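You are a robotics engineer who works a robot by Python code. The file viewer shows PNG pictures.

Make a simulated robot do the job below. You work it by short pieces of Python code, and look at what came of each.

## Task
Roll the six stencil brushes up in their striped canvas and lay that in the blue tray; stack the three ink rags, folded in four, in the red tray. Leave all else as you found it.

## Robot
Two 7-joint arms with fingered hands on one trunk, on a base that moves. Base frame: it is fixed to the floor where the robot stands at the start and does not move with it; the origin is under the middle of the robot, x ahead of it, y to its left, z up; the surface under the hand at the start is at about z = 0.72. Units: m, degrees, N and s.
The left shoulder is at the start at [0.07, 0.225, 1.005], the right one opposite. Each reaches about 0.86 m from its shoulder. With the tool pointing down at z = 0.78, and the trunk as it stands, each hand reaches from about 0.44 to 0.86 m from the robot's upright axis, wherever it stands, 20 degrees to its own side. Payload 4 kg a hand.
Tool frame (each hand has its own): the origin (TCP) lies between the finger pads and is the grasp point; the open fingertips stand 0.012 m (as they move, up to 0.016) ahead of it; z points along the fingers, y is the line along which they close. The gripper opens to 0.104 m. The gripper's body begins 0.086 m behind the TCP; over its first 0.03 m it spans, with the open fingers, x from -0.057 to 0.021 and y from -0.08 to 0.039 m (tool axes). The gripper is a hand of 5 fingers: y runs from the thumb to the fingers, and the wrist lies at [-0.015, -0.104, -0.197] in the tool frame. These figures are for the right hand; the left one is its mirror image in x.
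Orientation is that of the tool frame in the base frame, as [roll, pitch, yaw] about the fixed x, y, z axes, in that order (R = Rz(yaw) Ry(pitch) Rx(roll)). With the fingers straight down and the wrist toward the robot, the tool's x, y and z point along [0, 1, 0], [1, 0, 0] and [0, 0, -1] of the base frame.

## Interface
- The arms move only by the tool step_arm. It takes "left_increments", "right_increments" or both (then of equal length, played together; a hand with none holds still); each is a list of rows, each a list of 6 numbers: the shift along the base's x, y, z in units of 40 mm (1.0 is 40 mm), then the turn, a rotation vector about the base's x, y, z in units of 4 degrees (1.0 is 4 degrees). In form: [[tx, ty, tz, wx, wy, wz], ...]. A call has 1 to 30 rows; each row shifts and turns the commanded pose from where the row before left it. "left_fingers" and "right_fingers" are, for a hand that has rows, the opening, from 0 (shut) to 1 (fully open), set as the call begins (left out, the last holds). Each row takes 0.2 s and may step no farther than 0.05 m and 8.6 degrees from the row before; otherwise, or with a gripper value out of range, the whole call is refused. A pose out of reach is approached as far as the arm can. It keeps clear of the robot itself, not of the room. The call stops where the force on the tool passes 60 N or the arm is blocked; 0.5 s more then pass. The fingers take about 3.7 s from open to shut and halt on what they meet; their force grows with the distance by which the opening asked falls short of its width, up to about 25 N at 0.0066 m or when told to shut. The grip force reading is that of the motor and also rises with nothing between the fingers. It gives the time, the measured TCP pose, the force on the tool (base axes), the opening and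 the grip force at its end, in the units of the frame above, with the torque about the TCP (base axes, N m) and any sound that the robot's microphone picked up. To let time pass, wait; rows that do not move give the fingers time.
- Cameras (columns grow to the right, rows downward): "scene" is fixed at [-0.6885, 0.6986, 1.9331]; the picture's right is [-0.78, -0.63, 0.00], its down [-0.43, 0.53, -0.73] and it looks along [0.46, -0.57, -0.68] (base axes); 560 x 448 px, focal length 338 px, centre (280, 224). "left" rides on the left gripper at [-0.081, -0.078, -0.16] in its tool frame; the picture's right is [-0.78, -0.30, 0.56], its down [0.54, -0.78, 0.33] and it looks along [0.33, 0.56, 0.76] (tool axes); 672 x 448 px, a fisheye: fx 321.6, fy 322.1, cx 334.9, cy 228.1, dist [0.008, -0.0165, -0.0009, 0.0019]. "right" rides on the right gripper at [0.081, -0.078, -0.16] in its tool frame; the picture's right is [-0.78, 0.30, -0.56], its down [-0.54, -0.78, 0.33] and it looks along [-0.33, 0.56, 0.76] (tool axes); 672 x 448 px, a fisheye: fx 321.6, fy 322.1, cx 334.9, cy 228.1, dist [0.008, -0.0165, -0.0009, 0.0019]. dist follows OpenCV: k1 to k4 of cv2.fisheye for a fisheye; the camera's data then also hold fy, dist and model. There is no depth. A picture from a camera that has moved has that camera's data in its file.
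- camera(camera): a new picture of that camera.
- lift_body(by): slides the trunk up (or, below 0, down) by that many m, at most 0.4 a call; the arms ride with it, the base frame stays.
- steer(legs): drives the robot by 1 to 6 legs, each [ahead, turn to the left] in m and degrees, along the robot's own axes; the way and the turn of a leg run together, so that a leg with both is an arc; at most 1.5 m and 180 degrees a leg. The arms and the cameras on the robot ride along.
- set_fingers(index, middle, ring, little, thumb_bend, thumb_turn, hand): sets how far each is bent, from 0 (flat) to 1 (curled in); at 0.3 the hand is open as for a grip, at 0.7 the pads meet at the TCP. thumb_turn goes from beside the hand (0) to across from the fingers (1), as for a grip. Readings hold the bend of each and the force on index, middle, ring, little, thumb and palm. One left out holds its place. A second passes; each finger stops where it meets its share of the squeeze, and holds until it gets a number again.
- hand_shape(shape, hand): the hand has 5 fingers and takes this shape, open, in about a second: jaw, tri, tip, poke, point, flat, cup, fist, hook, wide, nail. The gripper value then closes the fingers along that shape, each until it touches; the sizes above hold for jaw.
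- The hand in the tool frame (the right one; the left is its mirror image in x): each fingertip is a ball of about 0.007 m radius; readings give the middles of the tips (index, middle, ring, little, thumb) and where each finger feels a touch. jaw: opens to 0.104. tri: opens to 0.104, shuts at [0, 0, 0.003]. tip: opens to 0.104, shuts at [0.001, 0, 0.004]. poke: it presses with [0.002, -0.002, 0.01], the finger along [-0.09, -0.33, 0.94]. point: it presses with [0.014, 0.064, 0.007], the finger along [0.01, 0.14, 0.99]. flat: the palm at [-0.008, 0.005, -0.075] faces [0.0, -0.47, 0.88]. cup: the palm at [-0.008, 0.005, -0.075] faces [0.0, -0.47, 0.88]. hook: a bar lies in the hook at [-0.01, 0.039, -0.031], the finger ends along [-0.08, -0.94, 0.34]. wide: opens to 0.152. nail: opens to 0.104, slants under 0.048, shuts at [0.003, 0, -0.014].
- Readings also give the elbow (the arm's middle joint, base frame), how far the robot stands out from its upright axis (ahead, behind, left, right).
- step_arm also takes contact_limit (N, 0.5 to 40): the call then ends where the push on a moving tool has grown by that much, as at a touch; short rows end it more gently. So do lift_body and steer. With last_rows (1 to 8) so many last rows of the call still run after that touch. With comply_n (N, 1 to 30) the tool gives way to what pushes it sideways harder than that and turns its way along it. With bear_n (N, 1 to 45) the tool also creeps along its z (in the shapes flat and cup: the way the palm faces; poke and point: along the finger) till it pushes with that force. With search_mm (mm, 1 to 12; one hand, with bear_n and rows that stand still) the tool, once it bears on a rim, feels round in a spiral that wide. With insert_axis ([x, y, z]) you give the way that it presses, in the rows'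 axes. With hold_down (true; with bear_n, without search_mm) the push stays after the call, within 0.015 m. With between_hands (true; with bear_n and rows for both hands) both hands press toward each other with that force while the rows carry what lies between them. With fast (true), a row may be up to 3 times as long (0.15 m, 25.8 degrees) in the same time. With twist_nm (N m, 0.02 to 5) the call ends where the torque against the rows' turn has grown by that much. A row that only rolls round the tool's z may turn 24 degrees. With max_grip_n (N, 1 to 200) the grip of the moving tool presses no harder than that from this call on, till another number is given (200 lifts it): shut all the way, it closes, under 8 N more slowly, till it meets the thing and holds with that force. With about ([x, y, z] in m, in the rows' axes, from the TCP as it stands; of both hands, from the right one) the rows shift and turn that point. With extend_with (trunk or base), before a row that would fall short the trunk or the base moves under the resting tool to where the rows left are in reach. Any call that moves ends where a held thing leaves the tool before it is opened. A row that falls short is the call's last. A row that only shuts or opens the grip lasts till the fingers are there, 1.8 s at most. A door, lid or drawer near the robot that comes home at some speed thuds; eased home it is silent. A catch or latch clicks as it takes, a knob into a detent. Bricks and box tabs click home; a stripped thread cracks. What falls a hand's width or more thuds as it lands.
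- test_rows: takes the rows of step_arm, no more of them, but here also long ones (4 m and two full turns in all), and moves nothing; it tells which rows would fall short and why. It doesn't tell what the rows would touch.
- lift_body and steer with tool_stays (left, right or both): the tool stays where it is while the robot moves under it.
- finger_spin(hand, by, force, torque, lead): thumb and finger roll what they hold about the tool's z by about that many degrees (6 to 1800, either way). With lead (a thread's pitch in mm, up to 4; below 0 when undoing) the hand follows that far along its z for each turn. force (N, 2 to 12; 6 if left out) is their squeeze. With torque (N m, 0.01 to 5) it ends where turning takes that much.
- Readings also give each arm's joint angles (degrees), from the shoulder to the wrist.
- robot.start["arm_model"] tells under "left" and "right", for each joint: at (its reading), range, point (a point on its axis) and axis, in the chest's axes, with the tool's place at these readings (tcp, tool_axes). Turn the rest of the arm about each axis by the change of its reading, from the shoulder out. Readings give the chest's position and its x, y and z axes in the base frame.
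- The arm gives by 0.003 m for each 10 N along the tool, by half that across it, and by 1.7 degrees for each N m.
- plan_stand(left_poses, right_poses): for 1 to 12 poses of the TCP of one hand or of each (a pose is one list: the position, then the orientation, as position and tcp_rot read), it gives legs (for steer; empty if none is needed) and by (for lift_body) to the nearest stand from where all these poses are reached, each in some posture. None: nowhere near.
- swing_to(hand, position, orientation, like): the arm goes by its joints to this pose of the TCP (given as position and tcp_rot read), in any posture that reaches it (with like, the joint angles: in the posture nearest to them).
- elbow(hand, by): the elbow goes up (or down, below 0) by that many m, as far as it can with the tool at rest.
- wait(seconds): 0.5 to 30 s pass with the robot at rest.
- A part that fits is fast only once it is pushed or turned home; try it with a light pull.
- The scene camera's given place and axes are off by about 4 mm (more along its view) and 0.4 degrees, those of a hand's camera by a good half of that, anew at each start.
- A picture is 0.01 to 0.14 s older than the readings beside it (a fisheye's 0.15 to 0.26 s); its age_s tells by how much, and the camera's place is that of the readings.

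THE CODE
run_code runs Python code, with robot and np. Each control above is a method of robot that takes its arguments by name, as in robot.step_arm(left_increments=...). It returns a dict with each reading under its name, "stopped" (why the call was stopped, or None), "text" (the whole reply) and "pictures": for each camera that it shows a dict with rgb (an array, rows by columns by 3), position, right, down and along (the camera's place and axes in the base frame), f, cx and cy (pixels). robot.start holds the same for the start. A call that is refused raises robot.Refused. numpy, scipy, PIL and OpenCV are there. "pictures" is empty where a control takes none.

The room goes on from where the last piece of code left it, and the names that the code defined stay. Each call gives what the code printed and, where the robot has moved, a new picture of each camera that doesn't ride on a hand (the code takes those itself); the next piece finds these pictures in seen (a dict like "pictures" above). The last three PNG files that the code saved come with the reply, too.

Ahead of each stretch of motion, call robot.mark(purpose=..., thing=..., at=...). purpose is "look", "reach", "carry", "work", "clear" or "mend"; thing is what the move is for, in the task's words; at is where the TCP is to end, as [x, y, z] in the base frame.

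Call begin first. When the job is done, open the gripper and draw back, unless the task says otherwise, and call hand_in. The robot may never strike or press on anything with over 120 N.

Request:
begin()

```text
The code runs in /workdir/runs/start0.
time_s: 0.0
left_position: [0.4361, 0.4277, 0.8687]
left_tcp_rot: [180.0, 0.1, 90.0]
left_ft_force: [0.0, 0.0, 0.0]
left_torque: [0.0, 0.0, 0.0]
left_gripper_width: 0.1037
left_finger_force: 0.0
left_shape: jaw
left_bend: [0.3, 0.3, 0.3, 0.3, 0.3, 0.97]
left_finger forces: [0.0, 0.1, 0.0, 0.0, 0.0, 0.0]
left_fingertips: [[-0.0059, 0.0581, 0.0033], [0.0099, 0.059, 0.0039], [0.0277, 0.0599, 0.0], [0.0432, 0.057, -0.019], [-0.0009, -0.0589, 0.0023]]
left_joint angles: [0.9, 69.0, 26.6, 122.0, 69.8, -89.6, 21.0]
left_elbow: [0.09, 0.536, 0.895]
right_position: [0.609, -0.0461, 0.9175]
right_tcp_rot: [-179.9, -0.1, 89.9]
right_ft_force: [0.0, 0.0, 0.0]
right_torque: [0.0, 0.0, 0.0]
right_gripper_width: 0.1036
right_finger_force: 0.0
right_shape: jaw
right_bend: [0.3, 0.3, 0.3, 0.3, 0.3, 0.97]
right_finger forces: [0.0, 0.0, 0.1, 0.1, 0.0, 0.0]
right_fingertips: [[0.0053, 0.0576, 0.003], [-0.0112, 0.0589, 0.0042], [-0.0279, 0.0591, 0.0008], [-0.0426, 0.0566, -0.0184], [0.0001, -0.0592, 0.0015]]
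right_joint angles: [95.3, 22.8, -77.8, 91.0, -118.9, 89.4, -114.7]
right_elbow: [0.38, -0.335, 1.038]
trunk travel left (down, up): [-0.5, 0.44]
robot x, y, heading: [-0.0015, -0.0035, -0.2]
stands out: [0.68, 0.27, 0.61, 0.4]
chest position: [0.0001, 0.0002, 1.0049]
chest axes: [[1.0, 0.0, -0.0001], [0.0, 1.0, -0.0002], [0.0001, 0.0002, 1.0]]
at 0 s; pictures: scene
```

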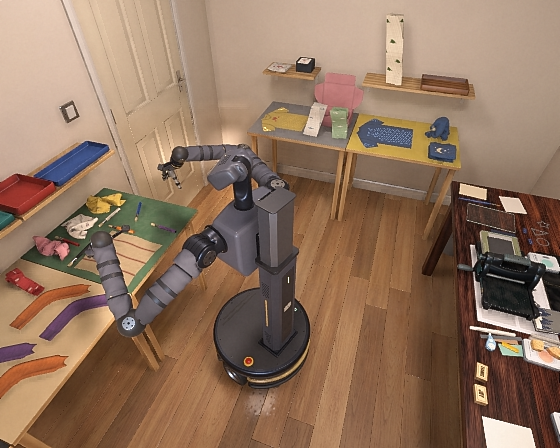

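```python
from PIL import Image
import cv2, json
print(robot.start.keys())
def save(p,name,s=1,crop=None):
    im=Image.fromarray(p['rgb'] if isinstance(p,dict) else p)
    if crop: im=im.crop(crop)
    if s!=1: im=im.resize((int(im.width*s),int(im.height*s)),Image.LANCZOS)
    im.save(name)
S=robot.camera(camera='scene'); L=robot.camera(camera='left'); R=robot.camera(camera='right')
print(S.keys())
ps=S['pictures']['scene'];pl=L['pictures']['left'];pr=R['pictures']['right']
for p in (ps,pl,pr): print({k:v for k,v in p.items() if k!='rgb'})
save(ps,'s.png',4,(0,120,230,340));save(pl,'l.png',2);save(pr,'r.png',2)
print(robot.start['arm_model'])
```

```text
dict_keys(['stopped', 'text', 'time_s', 'left_position', 'left_tcp_rot', 'left_ft_force', 'left_torque', 'left_gripper_width', 'left_finger_force', 'left_shape', 'left_bend', 'left_finger forces', 'left_fingertips', 'left_joint angles', 'left_elbow', 'right_position', 'right_tcp_rot', 'right_ft_force', 'right_torque', 'right_gripper_width', 'right_finger_force', 'right_shape', 'right_bend', 'right_finger forces', 'right_fingertips', 'right_joint angles', 'right_elbow', 'trunk travel left (down, up)', 'robot x, y, heading', 'stands out', 'chest position', 'chest axes', 'pictures', 'arm_model'])
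dict_keys(['stopped', 'text', 'taken', 'pictures'])
{'position': array([-0.6885,  0.6986,  1.9331]), 'right': array([-0.778 , -0.6283,  0.    ]), 'down': array([-0.4272,  0.529 , -0.7333]), 'along': array([ 0.4607, -0.5705, -0.6799]), 'f': 338.0, 'cx': 280.0, 'cy': 224.0, 'age_s': 0.131}
{'position': array([0.3584, 0.347 , 1.0289]), 'right': array([-0.2973, -0.7766, -0.5555]), 'down': array([-0.7762,  0.5354, -0.3328]), 'along': array([ 0.5559,  0.3323, -0.7619]), 'f': 321.6, 'cx': 334.9, 'cy': 228.1, 'fy': 322.1, 'dist': array([ 0.008 , -0.0165, -0.0009,  0.0019]), 'model': 'fisheye', 'age_s': 0.198}
{'position': array([0.531 , 0.0343, 1.0775]), 'right': array([ 0.2951, -0.7771,  0.5559]), 'down': array([-0.7786, -0.5328, -0.3315]), 'along': array([ 0.5538, -0.3351, -0.7623]), 'f': 321.6, 'cx': 334.9, 'cy': 228.1, 'fy': 322.1, 'dist': array([ 0.008 , -0.0165, -0.0009,  0.0019]), 'model': 'fisheye', 'age_s': 0.233}
{'left': {'at': [0.92, 68.99, 26.57, 121.96, 69.81, -89.6, 20.99], 'range': [[-66.0, 170.0], [-23.0, 147.0], [-147.0, 147.0], [2.0, 144.0], [-164.0, 164.0], [-115.0, 115.0], [-172.0, 172.0]], 'point': [[0.0699, 0.1548, 0.0001], [0.0699, 0.2248, 0.0001], [0.0704, 0.3173, -0.0354], [0.0895, 0.5361, -0.1095], [0.1734, 0.5181, -0.0558], [0.3315, 0.4426, 0.0614], [0.3646, 0.4426, 0.0174]], 'axis': [[0.0, -1.0, -0.0002], [0.9999, 0.0, 0.0161], [-0.0058, -0.9336, 0.3583], [0.4606, -0.3205, -0.8277], [-0.7499, 0.3583, -0.5561], [-0.2866, -0.9336, -0.2149], [-0.6015, 0.0007, 0.7989]], 'slides': [False, False, False, False, False, False, False], 'tcp': [0.4358, 0.4274, -0.1359], 'tool_axes': [[0.0005, 1.0, -0.0006], [1.0, -0.0005, -0.0004], [-0.0004, -0.0006, -1.0]]}, 'right': {'at': [95.27, 22.85, -77.83, 90.97, -118.92, 89.35, -114.74], 'range': [[-66.0, 170.0], [-23.0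, 147.0], [-147.0, 147.0], [2.0, 144.0], [-164.0, 164.0], [-115.0, 115.0], [-172.0, 172.0]], 'point': [[0.0699, -0.1552, 0.0001], [0.0699, -0.2252, 0.0], [0.1607, -0.2636, 0.0084], [0.3798, -0.3353, 0.0329], [0.4323, -0.2527, 0.0588], [0.5046, -0.0615, 0.1102], [0.5376, -0.0615, 0.0662]], 'axis': [[0.0, -1.0, -0.0002], [0.092, 0.0002, -0.9958], [0.9176, -0.3883, 0.0847], [-0.1715, -0.1944, 0.9658], [0.3429, 0.9072, 0.2435], [-0.7255, 0.4205, -0.5448], [0.6005, 0.0001, -0.7996]], 'slides': [False, False, False, False, False, False, False], 'tcp': [0.6088, -0.0464, -0.0872], 'tool_axes': [[0.0017, 1.0, 0.0013], [1.0, -0.0017, -0.0016], [-0.0016, 0.0013, -1.0]]}}
at 0 s; pictures: s.png, l.png, r.png
```

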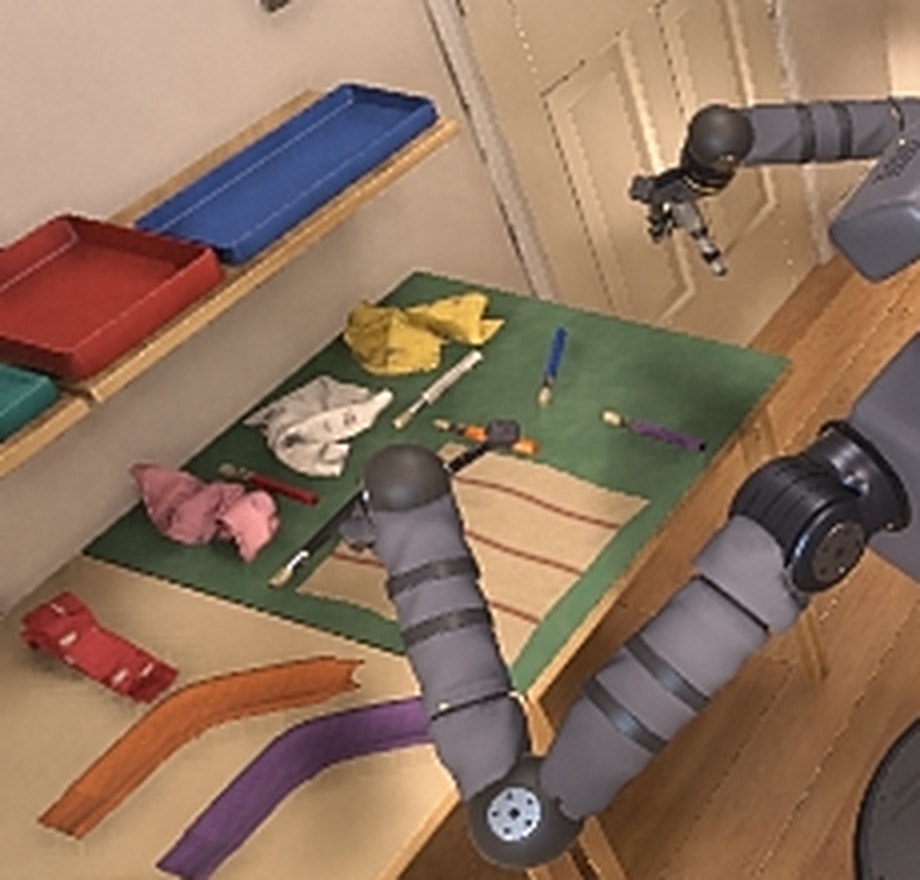

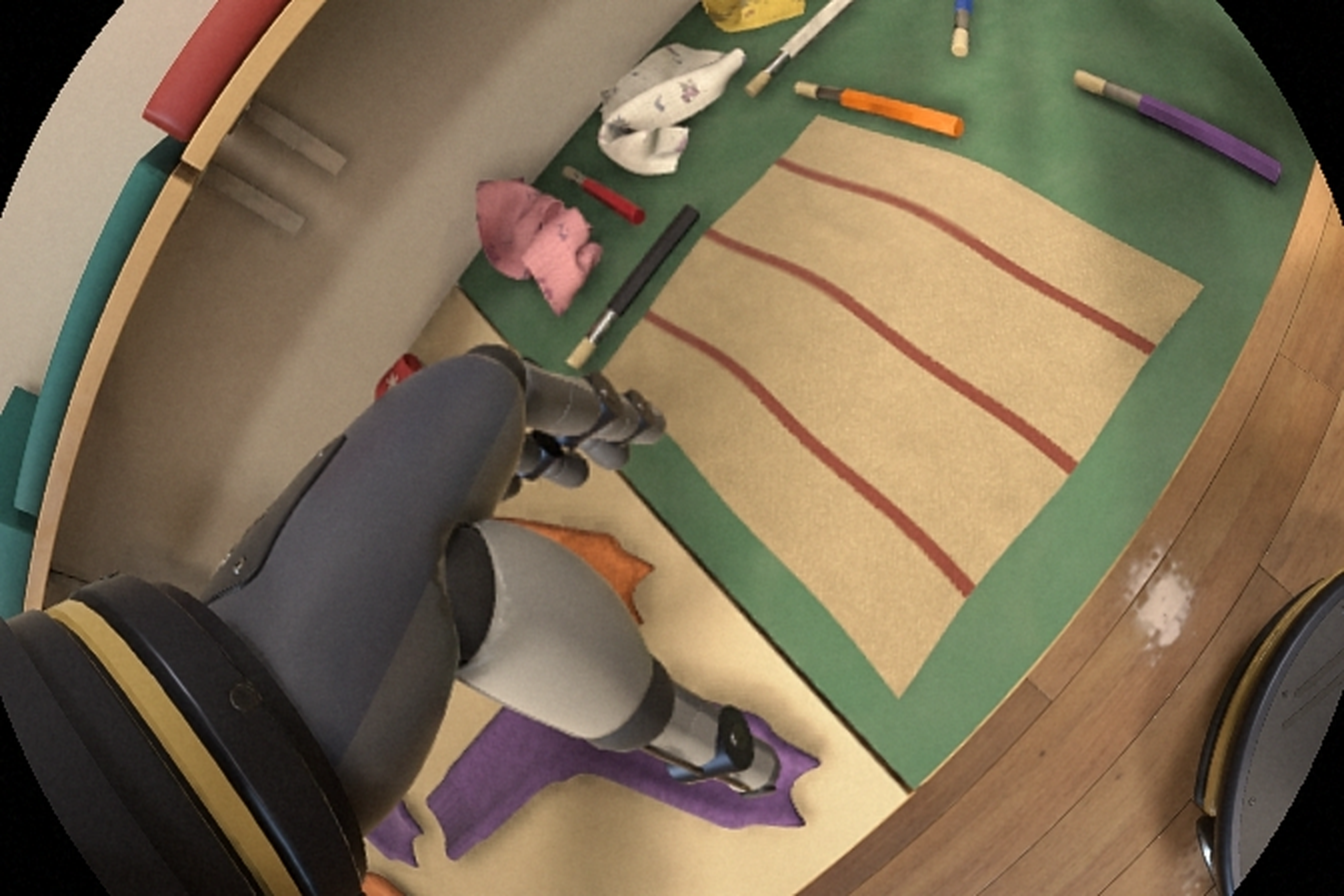

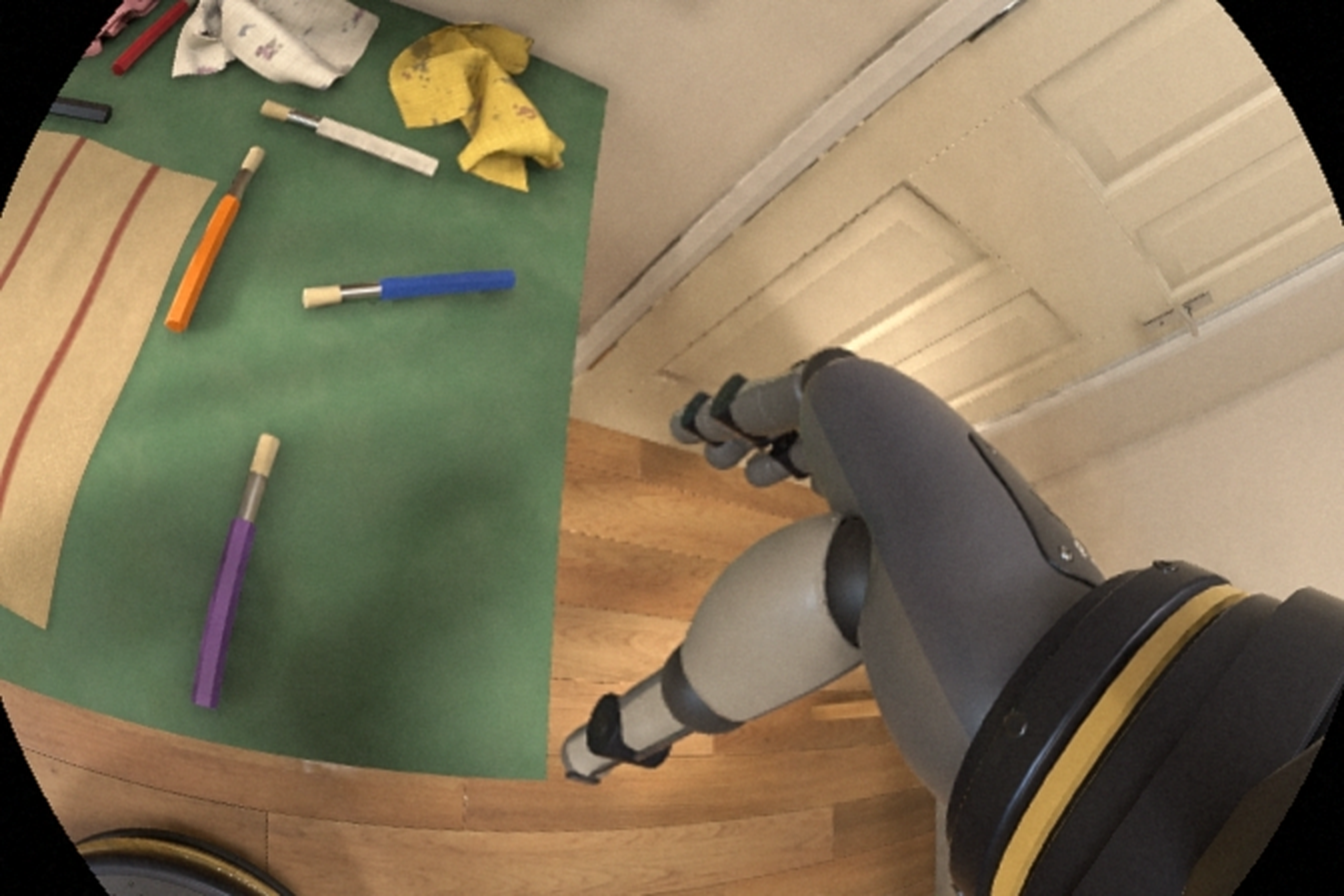

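```python
from scipy.spatial.transform import Rotation as Rot
from PIL import ImageDraw
def proj(p,P):
    P=np.asarray(P,float); d=P-p['position']
    x=d@p['right'];y=d@p['down'];z=d@p['along']
    if p.get('model')=='fisheye':
        r=np.hypot(x,y)+1e-12; th=np.arctan2(r,z);k=p['dist']
        td=th*(1+k[0]*th**2+k[1]*th**4+k[2]*th**6+k[3]*th**8)
        u=p['cx']+p['f']*td*x/r; v=p['cy']+p['fy']*td*y/r
        bad=th>1.45
        return np.stack([np.where(bad,-1e4,u),np.where(bad,-1e4,v)],-1)
    return np.stack([p['cx']+p['f']*x/z,p['cy']+p['f']*y/z],-1)
def ray(p,u,v):
    if p.get('model')=='fisheye':
        a=(u-p['cx'])/p['f'];b=(v-p['cy'])/p['fy'];td=np.hypot(a,b)+1e-12;k=p['dist'];th=td
        for i in range(20):
            th=td/(1+k[0]*th**2+k[1]*th**4+k[2]*th**6+k[3]*th**8)
        d=np.sin(th)*(a/td*p['right']+b/td*p['down'])+np.cos(th)*p['along']
    else:
        d=(u-p['cx'])/p['f']*p['right']+(v-p['cy'])/p['f']*p['down']+p['along']
    return d/np.linalg.norm(d)
def onz(p,u,v,z=0.72):
    d=ray(p,u,v);t=(z-p['position'][2])/d[2];return p['position']+t*d
def tri(obs):
    A=np.zeros((3,3));b=np.zeros(3)
    for p,u,v in obs:
        d=ray(p,u,v);M=np.eye(3)-np.outer(d,d);A+=M;b+=M@p['position']
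    X=np.linalg.solve(A,b)
    return X,[np.round(proj(p,X)-[u,v],1) for p,u,v in obs]
def ortho(p,name=None,xr=(0.3,1.0),yr=(-0.25,0.5),z=0.72,res=1500,grid=0.05,marks=None):
    # up = +x, left = +y
    H=int((xr[1]-xr[0])*res);W=int((yr[1]-yr[0])*res)
    X=xr[1]-(np.arange(H)+.5)/res;Y=yr[1]-(np.arange(W)+.5)/res
    P=np.stack(np.broadcast_arrays(X[:,None],Y[None,:],np.array(z)),-1)
    uv=proj(p,P).astype(np.float32)
    im=cv2.remap(p['rgb'],uv[...,0],uv[...,1],cv2.INTER_CUBIC)
    if name is None: return im
    im=Image.fromarray(im);d=ImageDraw.Draw(im,'RGBA')
    if grid:
        for x in np.arange(np.ceil(xr[0]/grid)*grid,xr[1],grid):
            v=(xr[1]-x)*res;d.line([(0,v),(W,v)],fill=(255,255,255,70));d.text((2,v-12),'%.2f'%x,fill=(255,255,0,255),font_size=14)
        for y in np.arange(np.ceil(yr[0]/grid)*grid,yr[1],grid):
            u=(yr[1]-y)*res;d.line([(u,0),(u,H)],fill=(255,255,255,70));d.text((u+2,2),'%.2f'%y,fill=(255,255,0,255),font_size=14)
    if marks is not None:
        for m in marks:
            u=(yr[1]-m[1])*res;v=(xr[1]-m[0])*res;d.ellipse([u-4,v-4,u+4,v+4],outline=(0,255,255,255),width=2)
    im.save(name)
# triangulate
for nm,a,b in [('purple tip',(1075,76),(270,434)),('canvas c',(1204,287),(47,628)),('canvas c2',(818,116),(216,181)),('orange end',(962,128),(174,328)),('orange tip',(796,88),(258,148)),('white tip',(748,93),(262,105))]:
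    print(nm,tri([(pl,a[0]/2,a[1]/2),(pr,b[0]/2,b[1]/2)]))
ortho(pl,'ol.png',xr=(0.2,1.0),yr=(-0.25,0.55),res=1250);ortho(pr,'or.png',xr=(0.2,1.0),yr=(-0.25,0.55),res=1250);ortho(ps,'os.png',xr=(0.2,1.0),yr=(-0.25,0.55),res=1250)
```

```text
purple tip (array([0.645784  , 0.10883653, 0.72644394]), [array([0.4, 0.2]), array([ 0. , -0.5])])
canvas c (array([0.48186677, 0.16456032, 0.71565828]), [array([-1.2, -0.6]), array([0. , 1.5])])
canvas c2 (array([0.7708277 , 0.26342223, 0.71592466]), [array([1.3, 0.6]), array([ 0.2, -1.6])])
orange end (array([0.66485768, 0.20006979, 0.72303257]), [array([0.8, 0.3]), array([ 0.1, -0.9])])
orange tip (array([0.81042727, 0.25878948, 0.72209479]), [array([1.6, 0.8]), array([ 0.3, -1.9])])
white tip (array([0.84620239, 0.29027066, 0.7224594 ]), [array([1.6, 0.8]), array([ 0.3, -2. ])])
at 0 s; pictures: ol.png, or.png, os.png
```

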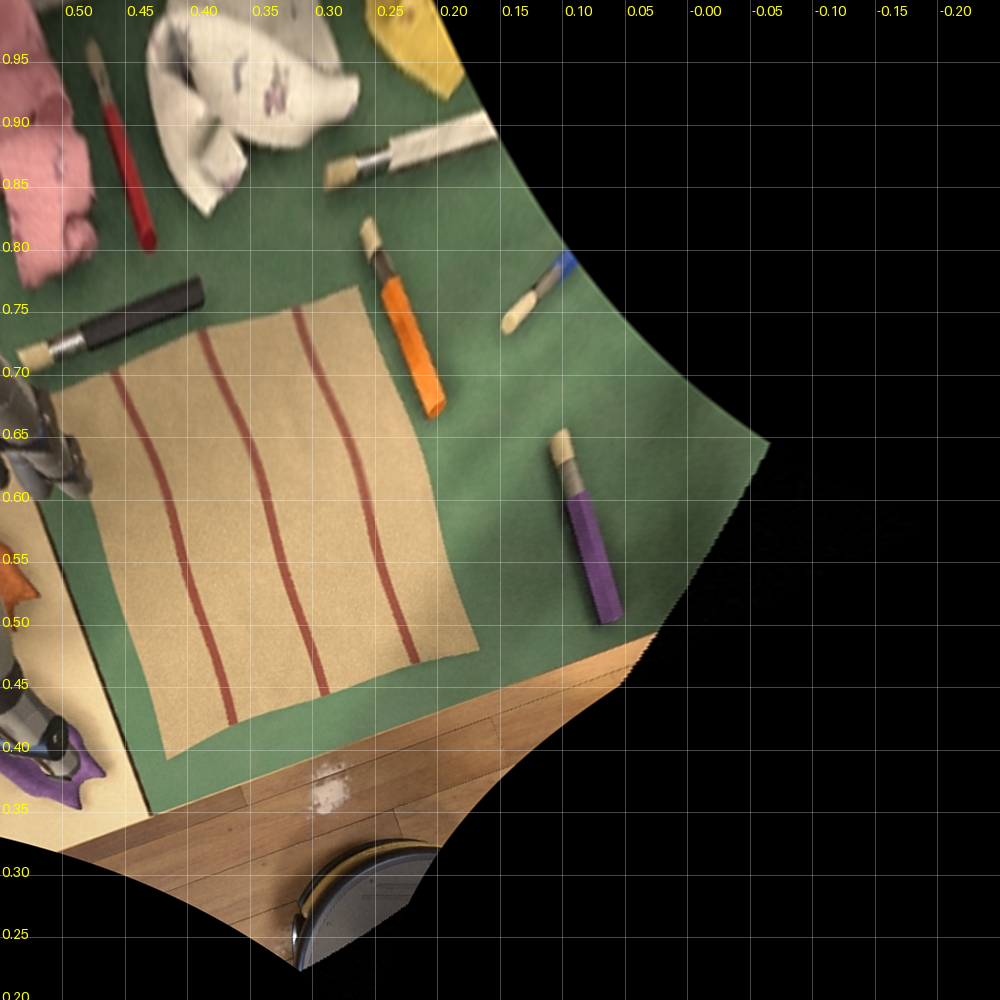

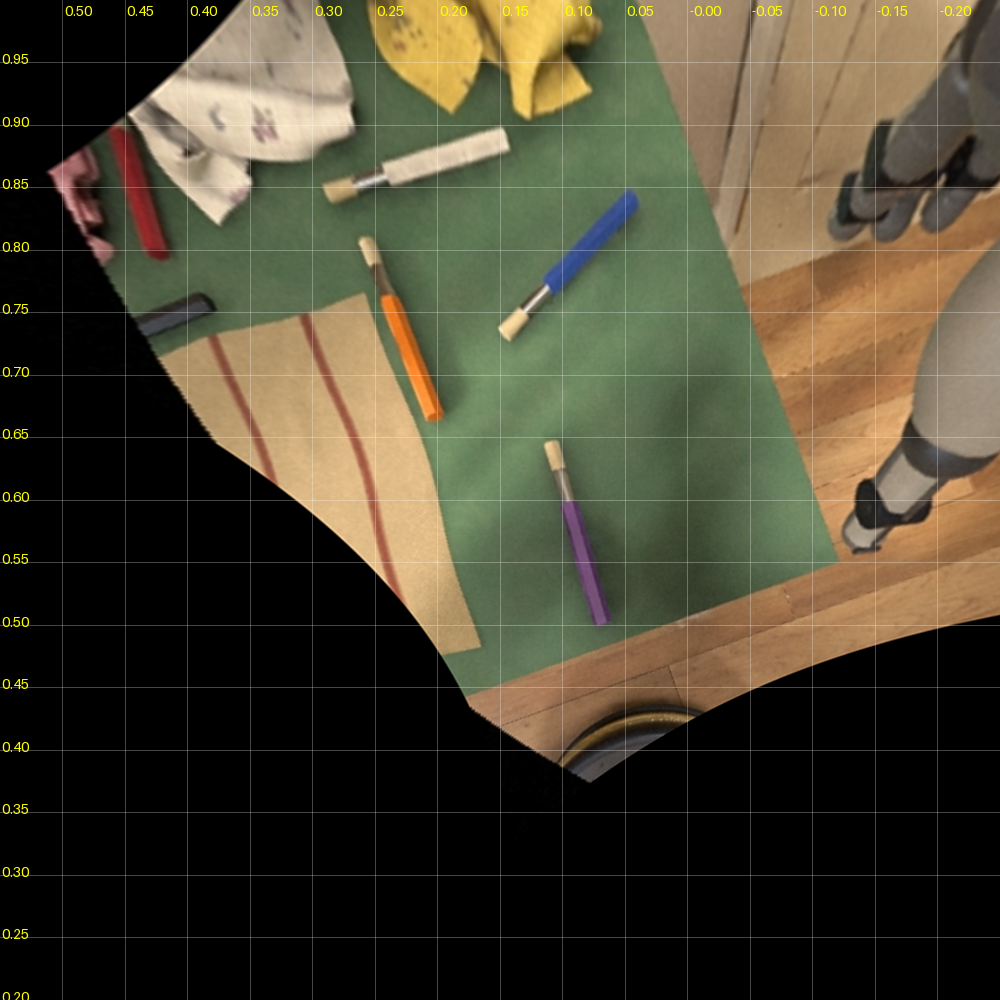

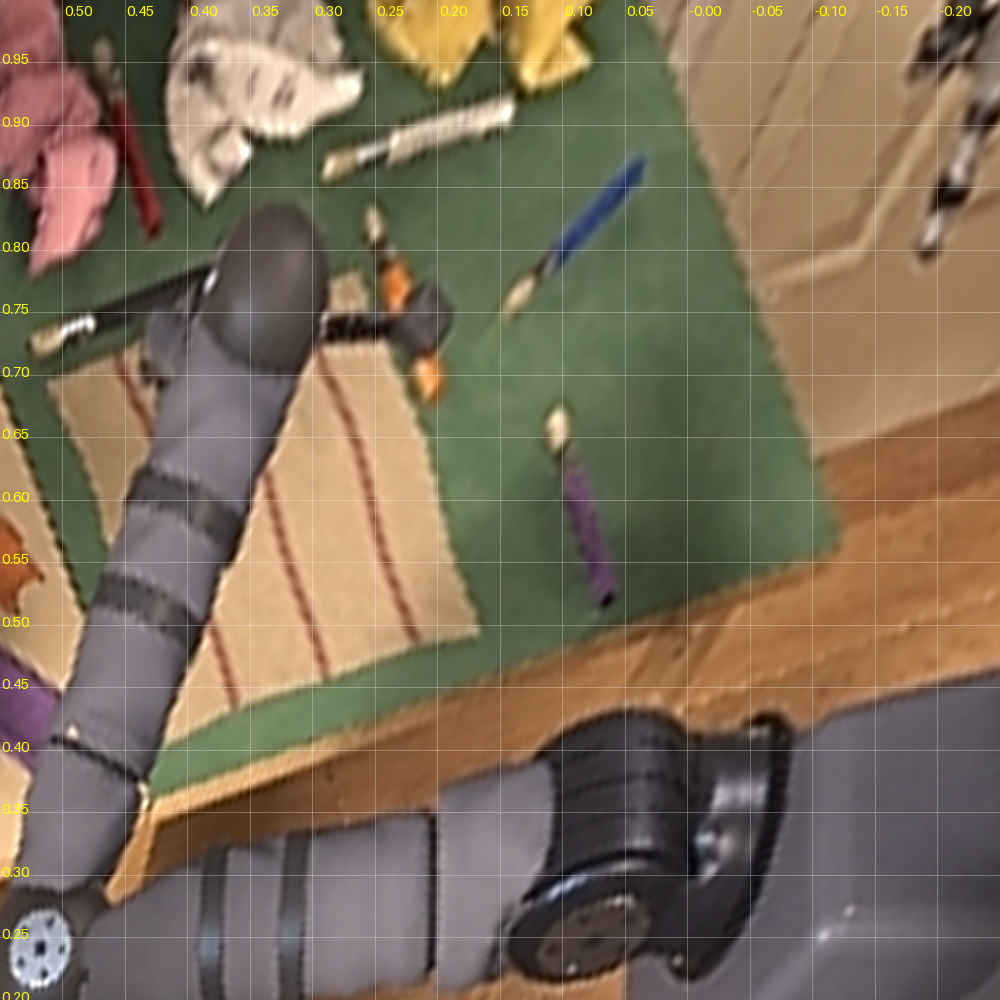

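```python
TH=np.radians(20.3)
RT=Rot.from_euler('z',TH).as_matrix()
def T2B(P): return np.asarray(P,float)@RT.T
def B2T(P): return np.asarray(P,float)@RT
def ortho(p,name=None,xr=(0.42,1.15),yr=(-0.36,0.36),z=0.72,res=1400,grid=0.05,marks=None,lines=None):
    H=int((xr[1]-xr[0])*res);W=int((yr[1]-yr[0])*res)
    X=xr[1]-(np.arange(H)+.5)/res;Y=yr[1]-(np.arange(W)+.5)/res
    P=T2B(np.stack(np.broadcast_arrays(X[:,None],Y[None,:],np.array(z)),-1))
    uv=proj(p,P).astype(np.float32)
    im=cv2.remap(p['rgb'],uv[...,0],uv[...,1],cv2.INTER_CUBIC)
    if name is None: return im
    im=Image.fromarray(im);d=ImageDraw.Draw(im,'RGBA')
    if grid:
        for x in np.arange(np.ceil(xr[0]/grid)*grid,xr[1],grid):
            v=(xr[1]-x)*res;d.line([(0,v),(W,v)],fill=(255,255,255,60));d.text((2,v-14),'%.2f'%x,fill=(255,255,0,255),font_size=14)
        for y in np.arange(np.ceil(yr[0]/grid)*grid,yr[1],grid):
            u=(yr[1]-y)*res;d.line([(u,0),(u,H)],fill=(255,255,255,60));d.text((u+2,2),'%.2f'%y,fill=(255,255,0,255),font_size=14)
    if marks is not None:
        for m in marks:
            u=(yr[1]-m[1])*res;v=(xr[1]-m[0])*res;d.ellipse([u-4,v-4,u+4,v+4],outline=(0,255,255,255),width=2)
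    im.save(name)
ortho(pl,'ol.png');ortho(pr,'or.png')
save(ps,'s.png',7,(0,120,140,260))
```

```text
at 0 s; pictures: ol.png, or.png, s.png
```

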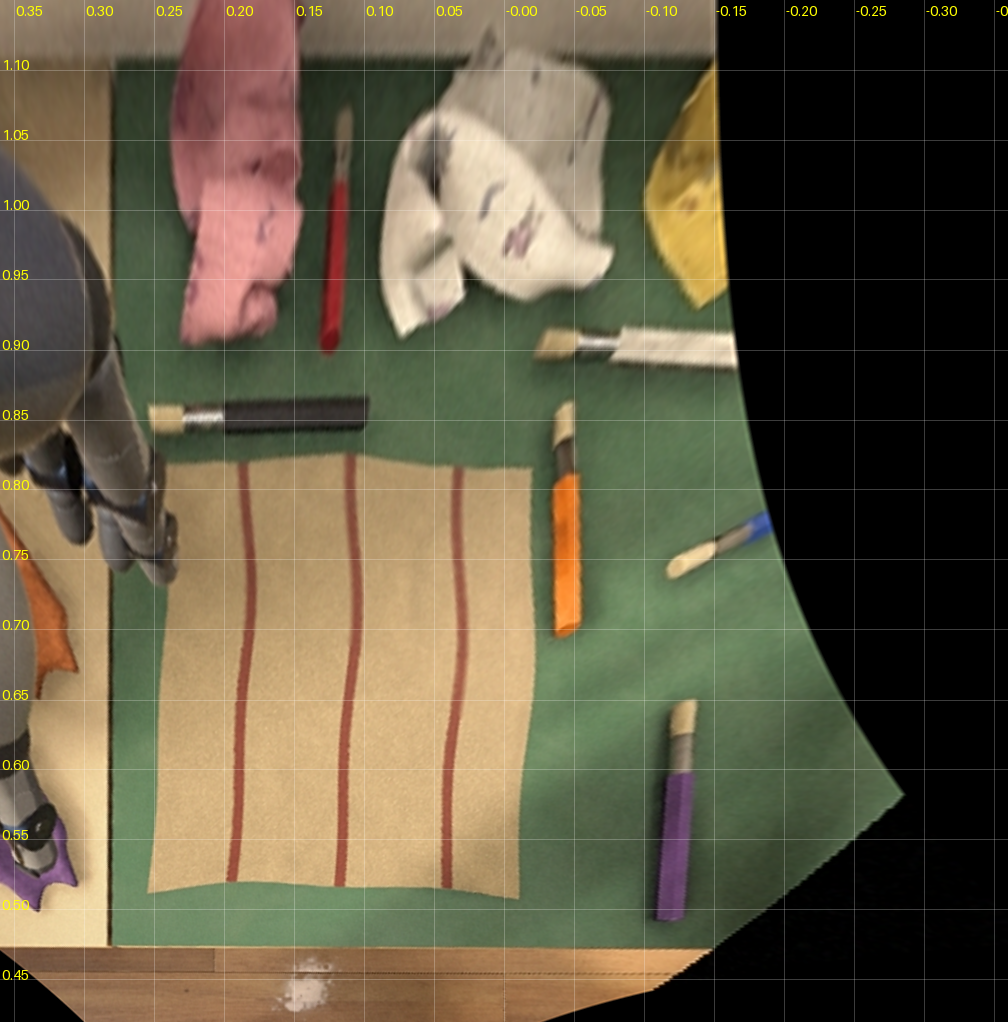

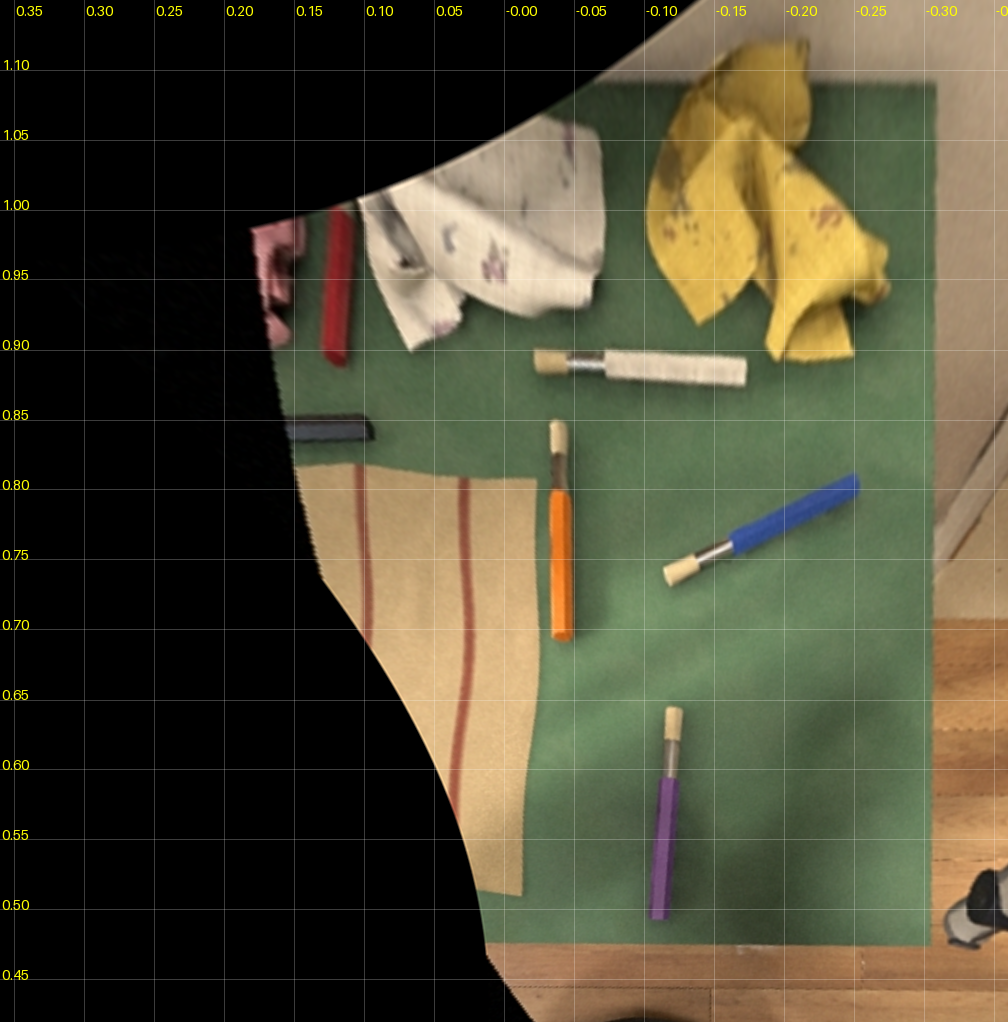

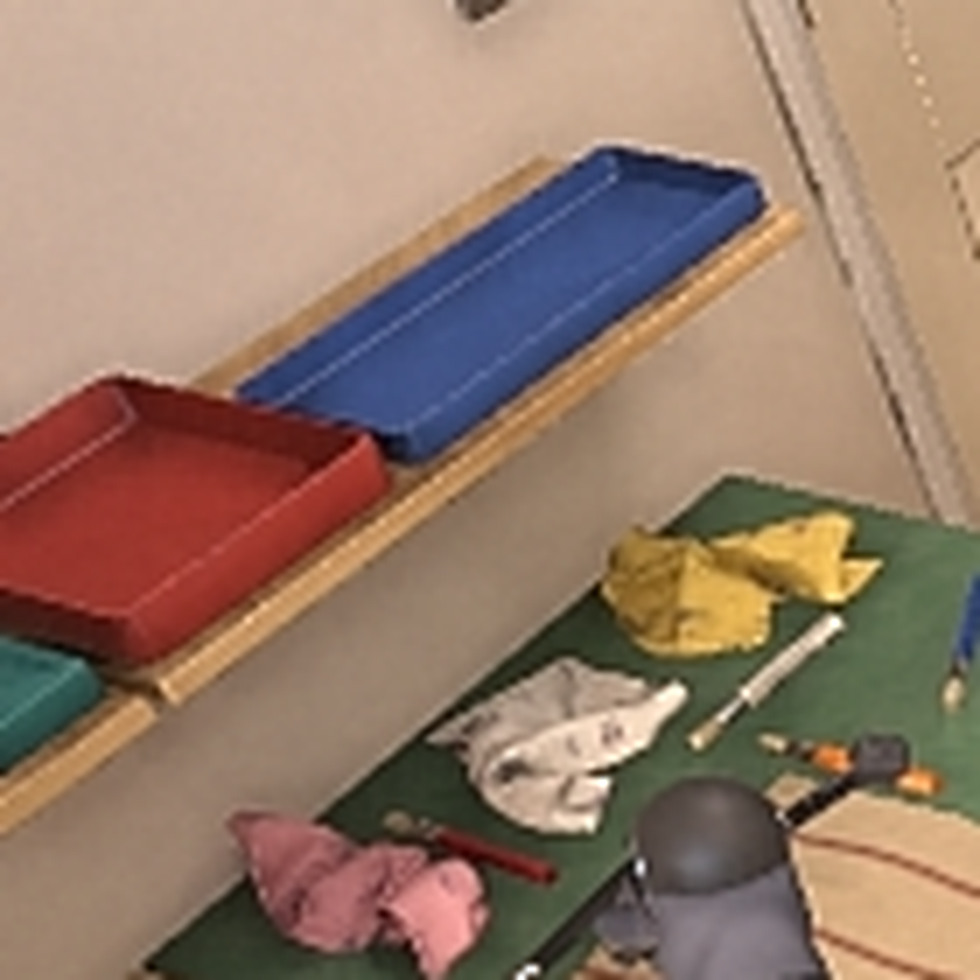

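```python
def sp(u,v): return (ps,u/7-0.5,120+v/7-0.5)
def lp(u,v): return (pl,u/2-0.25,v/2-0.25)
X,e=tri([sp(162,685),lp(182,160)]);print('shelf top corner',B2T(X),e)
X,e=tri([sp(172,703),lp(202,172)]);print('shelf bot corner',B2T(X),e)
X,e=tri([sp(125,620),lp(145,116)]);print('red rim corner',B2T(X),e)
X,e=tri([sp(143,965),lp(458,286)]);print('table back corner',B2T(X),e)
for z in (1.08,1.1,1.12,1.14):
    print(z,[np.round(B2T(onz(*sp(*q),z))[:2],3) for q in [(162,685),(795,208),(545,155)]])
print(pl['position'],B2T(pl['position']))
save(pl,'l.png',4,(0,0,260,260))
```

```text
shelf top corner [0.87909132 0.27577021 1.04171139] [array([-0.2,  0.8]), array([-0.3, -2.4])]
shelf bot corner [0.88206157 0.27580523 1.02621373] [array([-0.2,  0.9]), array([-0.4, -2.9])]
red rim corner [0.88993043 0.26692846 1.08032105] [array([-0.2,  0.7]), array([-0.1, -2.1])]
table back corner [1.1053649  0.27806861 0.72177064] [array([0.4, 1.1]), array([-1.1, -2.3])]
1.08 [array([0.827, 0.299]), array([ 0.833, -0.226]), array([ 1.052, -0.23 ])]
1.1 [array([0.798, 0.313]), array([ 0.804, -0.2  ]), array([ 1.018, -0.204])]
1.12 [array([0.77 , 0.327]), array([ 0.775, -0.174]), array([ 0.984, -0.177])]
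1.14 [array([0.741, 0.341]), array([ 0.746, -0.147]), array([ 0.95 , -0.151])]
[0.3584 0.347  1.0289] [0.45652607 0.20110572 1.0289    ]
at 0 s; pictures: l.png
```

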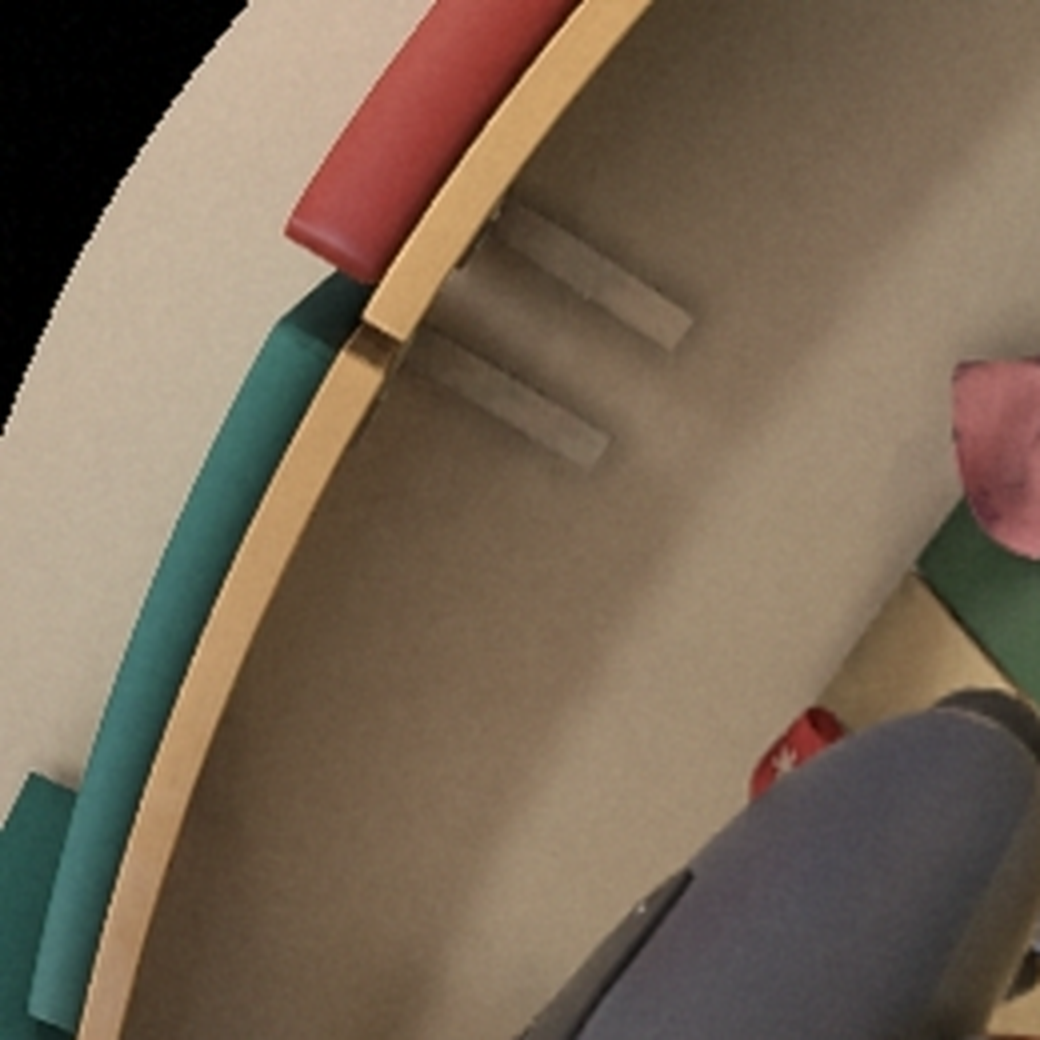

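```python
for nm,z,qs in [('red rim',1.08,[(125,620),(372,432),(110,378)]),('red bottom',1.043,[(135,662),(390,488),(133,412)]),('blue rim',1.065,[(405,432),(757,177),(608,147),(238,390)]),('blue bot',1.043,[(415,462),(765,208),(617,177)]),('shelf',1.04,[(162,685),(795,208),(545,155)])]:
    print(nm,[np.round(B2T(onz(*sp(*q),z))[:2],3) for q in qs])
X,e=tri([sp(232,818),lp(478,183)]);print('pink tip',B2T(X),e)
X,e=tri([sp(438,985),lp(560,314)]);print('pink near',B2T(X),e)
r=robot.test_rows(right_increments=[[0,1,-1,0,0,5]])
print(r)
r=robot.plan_stand(right_poses=[list(T2B([0.93,0.12,0.73]))+[180,0,200]])
print(r)
save(pl,'l.png',5,(225,0,425,190));save(pr,'r.png',4,(20,0,310,200))
```

```text
red rim [array([0.893, 0.263]), array([0.903, 0.078]), array([1.106, 0.085])]
red bottom [array([0.912, 0.263]), array([0.902, 0.086]), array([1.124, 0.075])]
blue rim [array([0.907, 0.057]), array([ 0.909, -0.273]), array([ 1.043, -0.274]), array([1.043, 0.055])]
blue bot [array([0.909, 0.059]), array([ 0.907, -0.268]), array([ 1.041, -0.27 ])]
shelf [array([0.885, 0.271]), array([ 0.891, -0.279]), array([ 1.12 , -0.283])]
pink tip [1.10253387 0.1783435  0.77446197] [array([0. , 0.3]), array([-0.2, -0.7])]
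pink near [0.9005222  0.22794375 0.72668359] [array([0.3, 0.5]), array([-0.8, -1.2])]
{'stopped': None, 'text': 'every row is in reach\nright fingertips at the last pose, as now bent (base frame): [[0.661, 0.019, 0.875], [0.668, 0.003, 0.874], [0.674, -0.012, 0.877], [0.677, -0.027, 0.896], [0.553, -0.026, 0.876]]', 'every row is in reach': '', 'right fingertips at the last pose, as now bent (base frame)': [[0.661, 0.019, 0.875], [0.668, 0.003, 0.874], [0.674, -0.012, 0.877], [0.677, -0.027, 0.896], [0.553, -0.026, 0.876]], 'pictures': {}}
{'stopped': None, 'text': 'legs: [[0.0, 33.7], [0.2704, 0.0], [0.0, 26.3]]\nby: 0.0', 'legs': [[0.0, 33.7], [0.2704, 0.0], [0.0, 26.3]], 'by': 0.0, 'pictures': {}}
at 0 s; pictures: scene, l.png, r.png
```

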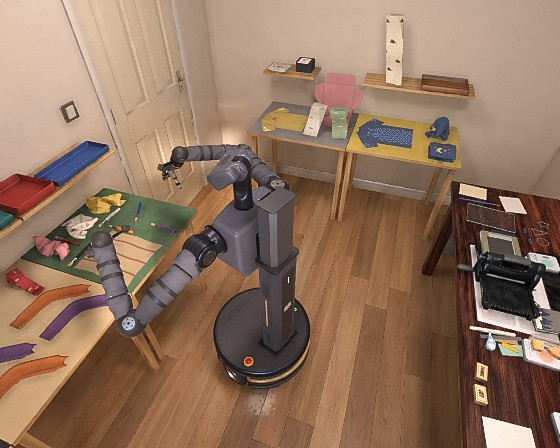

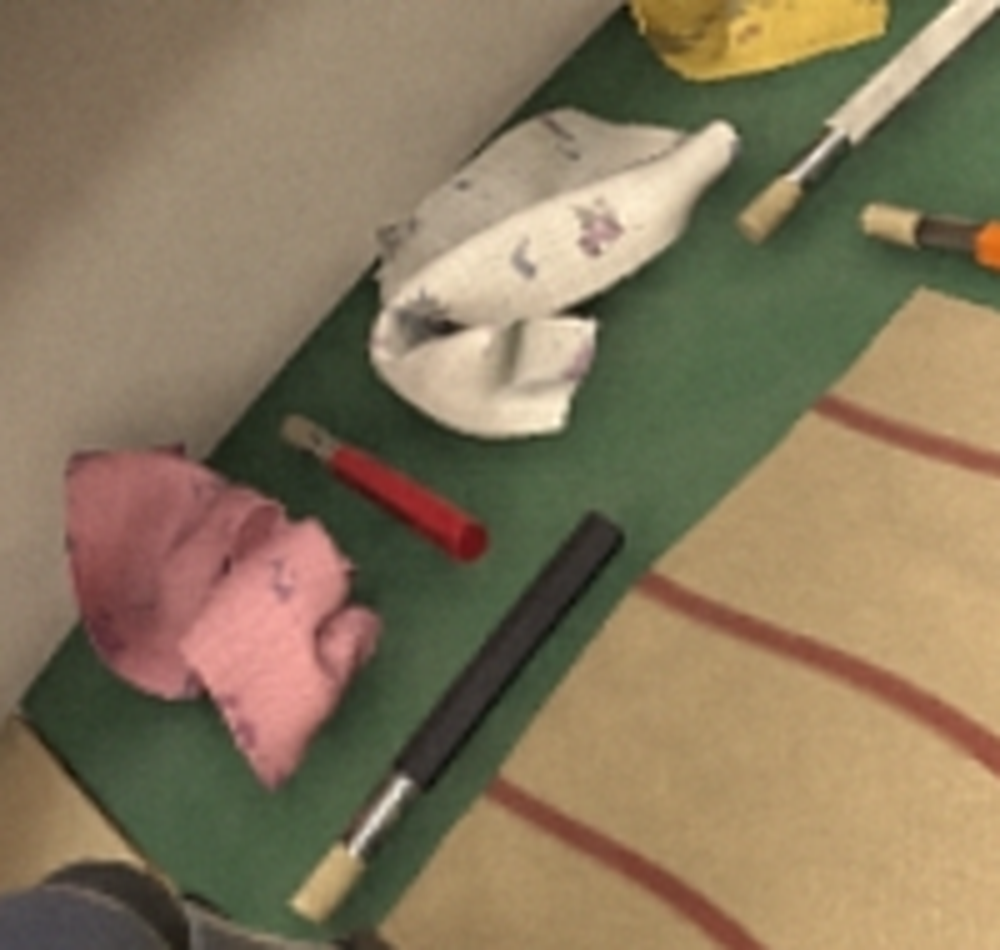

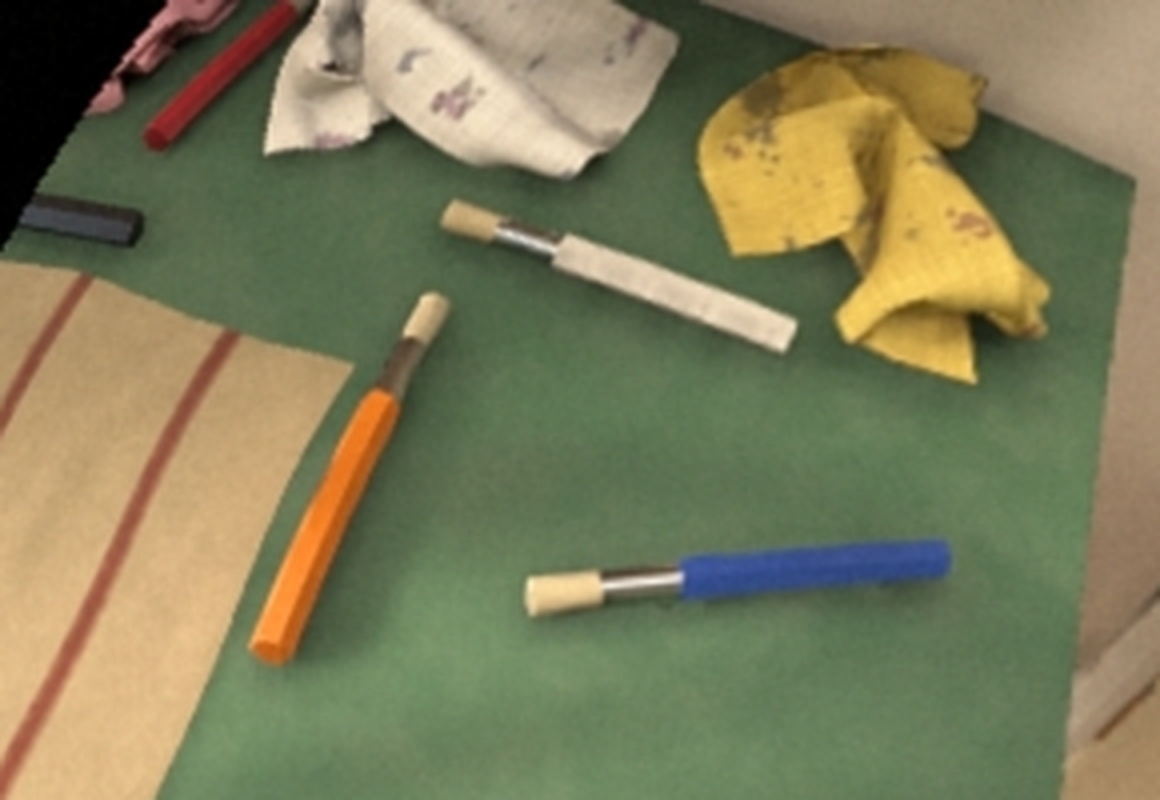

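```python
AM=robot.start['arm_model']
def fk(h,q):
    m=AM[h];Rm=np.eye(3);t=np.zeros(3);pts=[];axs=[]
    for i in range(7):
        a=np.array(m['axis'][i]);a=a/np.linalg.norm(a);p=np.array(m['point'][i])
        pts.append(Rm@p+t);axs.append(Rm@a)
        Ri=Rot.from_rotvec(a*np.radians(q[i]-m['at'][i])).as_matrix()
        t=Rm@(p-Ri@p)+t;Rm=Rm@Ri
    return Rm@np.array(m['tcp'])+t,Rm@np.array(m['tool_axes']).T,np.array(pts),np.array(axs)
def ik(h,P,Rw,q0,it=60,ez=None):
    q=np.array(q0,float);rg=np.array(AM[h]['range'])
    for k in range(it):
        p,Rm,pts,axs=fk(h,q)
        e=np.r_[P-p,0.3*Rot.from_matrix(Rw@Rm.T).as_rotvec()]
        J=np.vstack([np.cross(axs,p-pts).T,0.3*axs.T])
        if ez is not None:
            Je=np.zeros(7);Je[:3]=np.cross(axs[:3],pts[3]-pts[:3])[:,2]
            J=np.vstack([J,0.3*Je]);e=np.r_[e,0.3*(ez-pts[3][2])]
        dq=J.T@np.linalg.solve(J@J.T+1e-4*np.eye(len(e)),e)
        dq*=min(1,0.3/(np.abs(dq).max()+1e-9))
        q=np.clip(q+np.degrees(dq),rg[:,0]+2,rg[:,1]-2)
        if np.linalg.norm(e)<2e-4:break
    return q,np.linalg.norm(e[:6])
R0=np.array([[0,1,0],[1,0,0],[0,0,-1.]]).T
def ori(yaw=0,tilt=0,side=0):
    # table frame; tilt>0: fingers point toward tool +y (away from the wrist); side>0: fingers point to tool +x
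    return Rot.from_euler('z',yaw,degrees=True).as_matrix()@Rot.from_euler('y',-tilt,degrees=True).as_matrix()@Rot.from_euler('x',side,degrees=True).as_matrix()@R0
print(ori(0,20,0)[:,2],ori(0,0,20)[:,2])
def boxd(P,lo,hi): return np.linalg.norm(np.maximum(0,np.maximum(np.array(lo)-P,P-np.array(hi))),axis=-1)
def shelfclear(pts):
    s=np.linspace(0,1,15)[:,None]
    A=np.vstack([pts[1]+(pts[3]-pts[1])*s,pts[3]+(pts[5]-pts[3])*s,pts[5]+(pts[6]-pts[5])*s])
    return (boxd(A,[0.88,-0.29,1.02],[1.2,1.0,1.085])-0.047).min()
qL=robot.start['left_joint angles'];qR=robot.start['right_joint angles']
def scan(h,P,Rw,chest):
    out=[]
    for ez in (-0.25,-0.18,-0.1,-0.02,0.06):
        q,e=ik(h,np.array(P)-chest,Rw,qL if h=='left' else qR,ez=ez,it=100)
        pts=fk(h,q)[2]+chest
        if e<0.003: out.append('   q%s elbow%s clr %.3f'%(np.round(q).astype(int),np.round(pts[3],2),shelfclear(pts)))
    print(h,P);print('\n'.join(out) if out else '   none')
for ch in ([0.18,0.03,1.005],):
    ch=np.array(ch);print('chest',ch)
    scan('left',[0.95,0.12,0.727],ori(-90),ch)
    scan('right',[0.95,0.12,0.727],ori(90),ch)
    scan('left',[0.845,0.15,0.727],ori(0),ch)
    scan('right',[0.89,-0.11,0.727],ori(0),ch)
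    scan('right',[0.55,-0.11,0.727],ori(90),ch)
    scan('right',[0.75,-0.04,0.727],ori(90),ch)
    scan('right',[0.62,0.12,0.727],ori(0),ch)
    scan('left',[0.62,0.12,0.727],ori(0),ch)
    scan('left',[0.52,0.22,0.727],ori(0),ch)
    scan('right',[0.52,0.01,0.727],ori(0),ch)
```

```text
[ 0.34202014  0.         -0.93969262] [ 0.          0.34202014 -0.93969262]
chest [0.18  0.03  1.005]
left [0.95, 0.12, 0.727]
   none
right [0.95, 0.12, 0.727]
   none
left [0.845, 0.15, 0.727]
   q[ 40  -7  -8  83  -6 -87   9] elbow[0.48 0.21 0.77] clr 0.123
   q[ 53  19 -44  83  25 -82  39] elbow[0.51 0.35 0.83] clr 0.122
   q[ 69  28 -73  83  42 -72  55] elbow[0.53 0.39 0.91] clr 0.122
   q[ 87  29 -99  83  54 -60  67] elbow[0.55 0.4  0.98] clr 0.122
   q[ 103   23 -126   83   66  -45   77] elbow[0.55 0.37 1.06] clr 0.122
right [0.89, -0.11, 0.727]
   q[  53   12  -34   70 -161   79 -153] elbow[ 0.52 -0.25  0.83] clr 0.088
   q[  70   25  -69   70 -137   68 -135] elbow[ 0.54 -0.32  0.91] clr 0.088
   q[  87   26 -100   70 -120   55 -123] elbow[ 0.55 -0.32  0.98] clr 0.088
   q[ 103   19 -131   70 -102   38 -114] elbow[ 0.56 -0.29  1.06] clr 0.088
right [0.55, -0.11, 0.727]
   none
right [0.75, -0.04, 0.727]
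   none
right [0.62, 0.12, 0.727]
   q[  56    2  -75  108 -160  110  -98] elbow[ 0.53 -0.19  0.83] clr 0.313
   q[  72    5  -89  108 -144  101  -83] elbow[ 0.56 -0.2   0.9 ] clr 0.288
   q[  87    3 -102  108 -132   91  -71] elbow[ 0.58 -0.19  0.98] clr 0.255
   q[ 102   -2 -115  108 -122   77  -61] elbow[ 0.57 -0.17  1.06] clr 0.259
left [0.62, 0.12, 0.727]
   q[  33   25  -48  131   14 -109   56] elbow[0.43 0.38 0.76] clr 0.313
   q[  49   34  -65  131   26 -103   73] elbow[0.47 0.43 0.83] clr 0.313
   q[ 68  39 -85 131  34 -94  88] elbow[0.5  0.44 0.91] clr 0.313
   q[  87   37 -104  131   40  -85  100] elbow[0.52 0.44 0.98] clr 0.311
   q[ 104   31 -122  131   44  -74  113] elbow[0.53 0.41 1.06] clr 0.298
left [0.52, 0.22, 0.727]
   none
right [0.52, 0.01, 0.727]
   q[  72   19  -96  138 -144  111  -68] elbow[ 0.55 -0.28  0.9 ] clr 0.300
   q[  88   16 -108  138 -136  101  -56] elbow[ 0.57 -0.27  0.98] clr 0.263
   q[ 102   10 -118  138 -130   89  -44] elbow[ 0.57 -0.23  1.06] clr 0.260
at 0 s; pictures: none, as the robot has not moved
```

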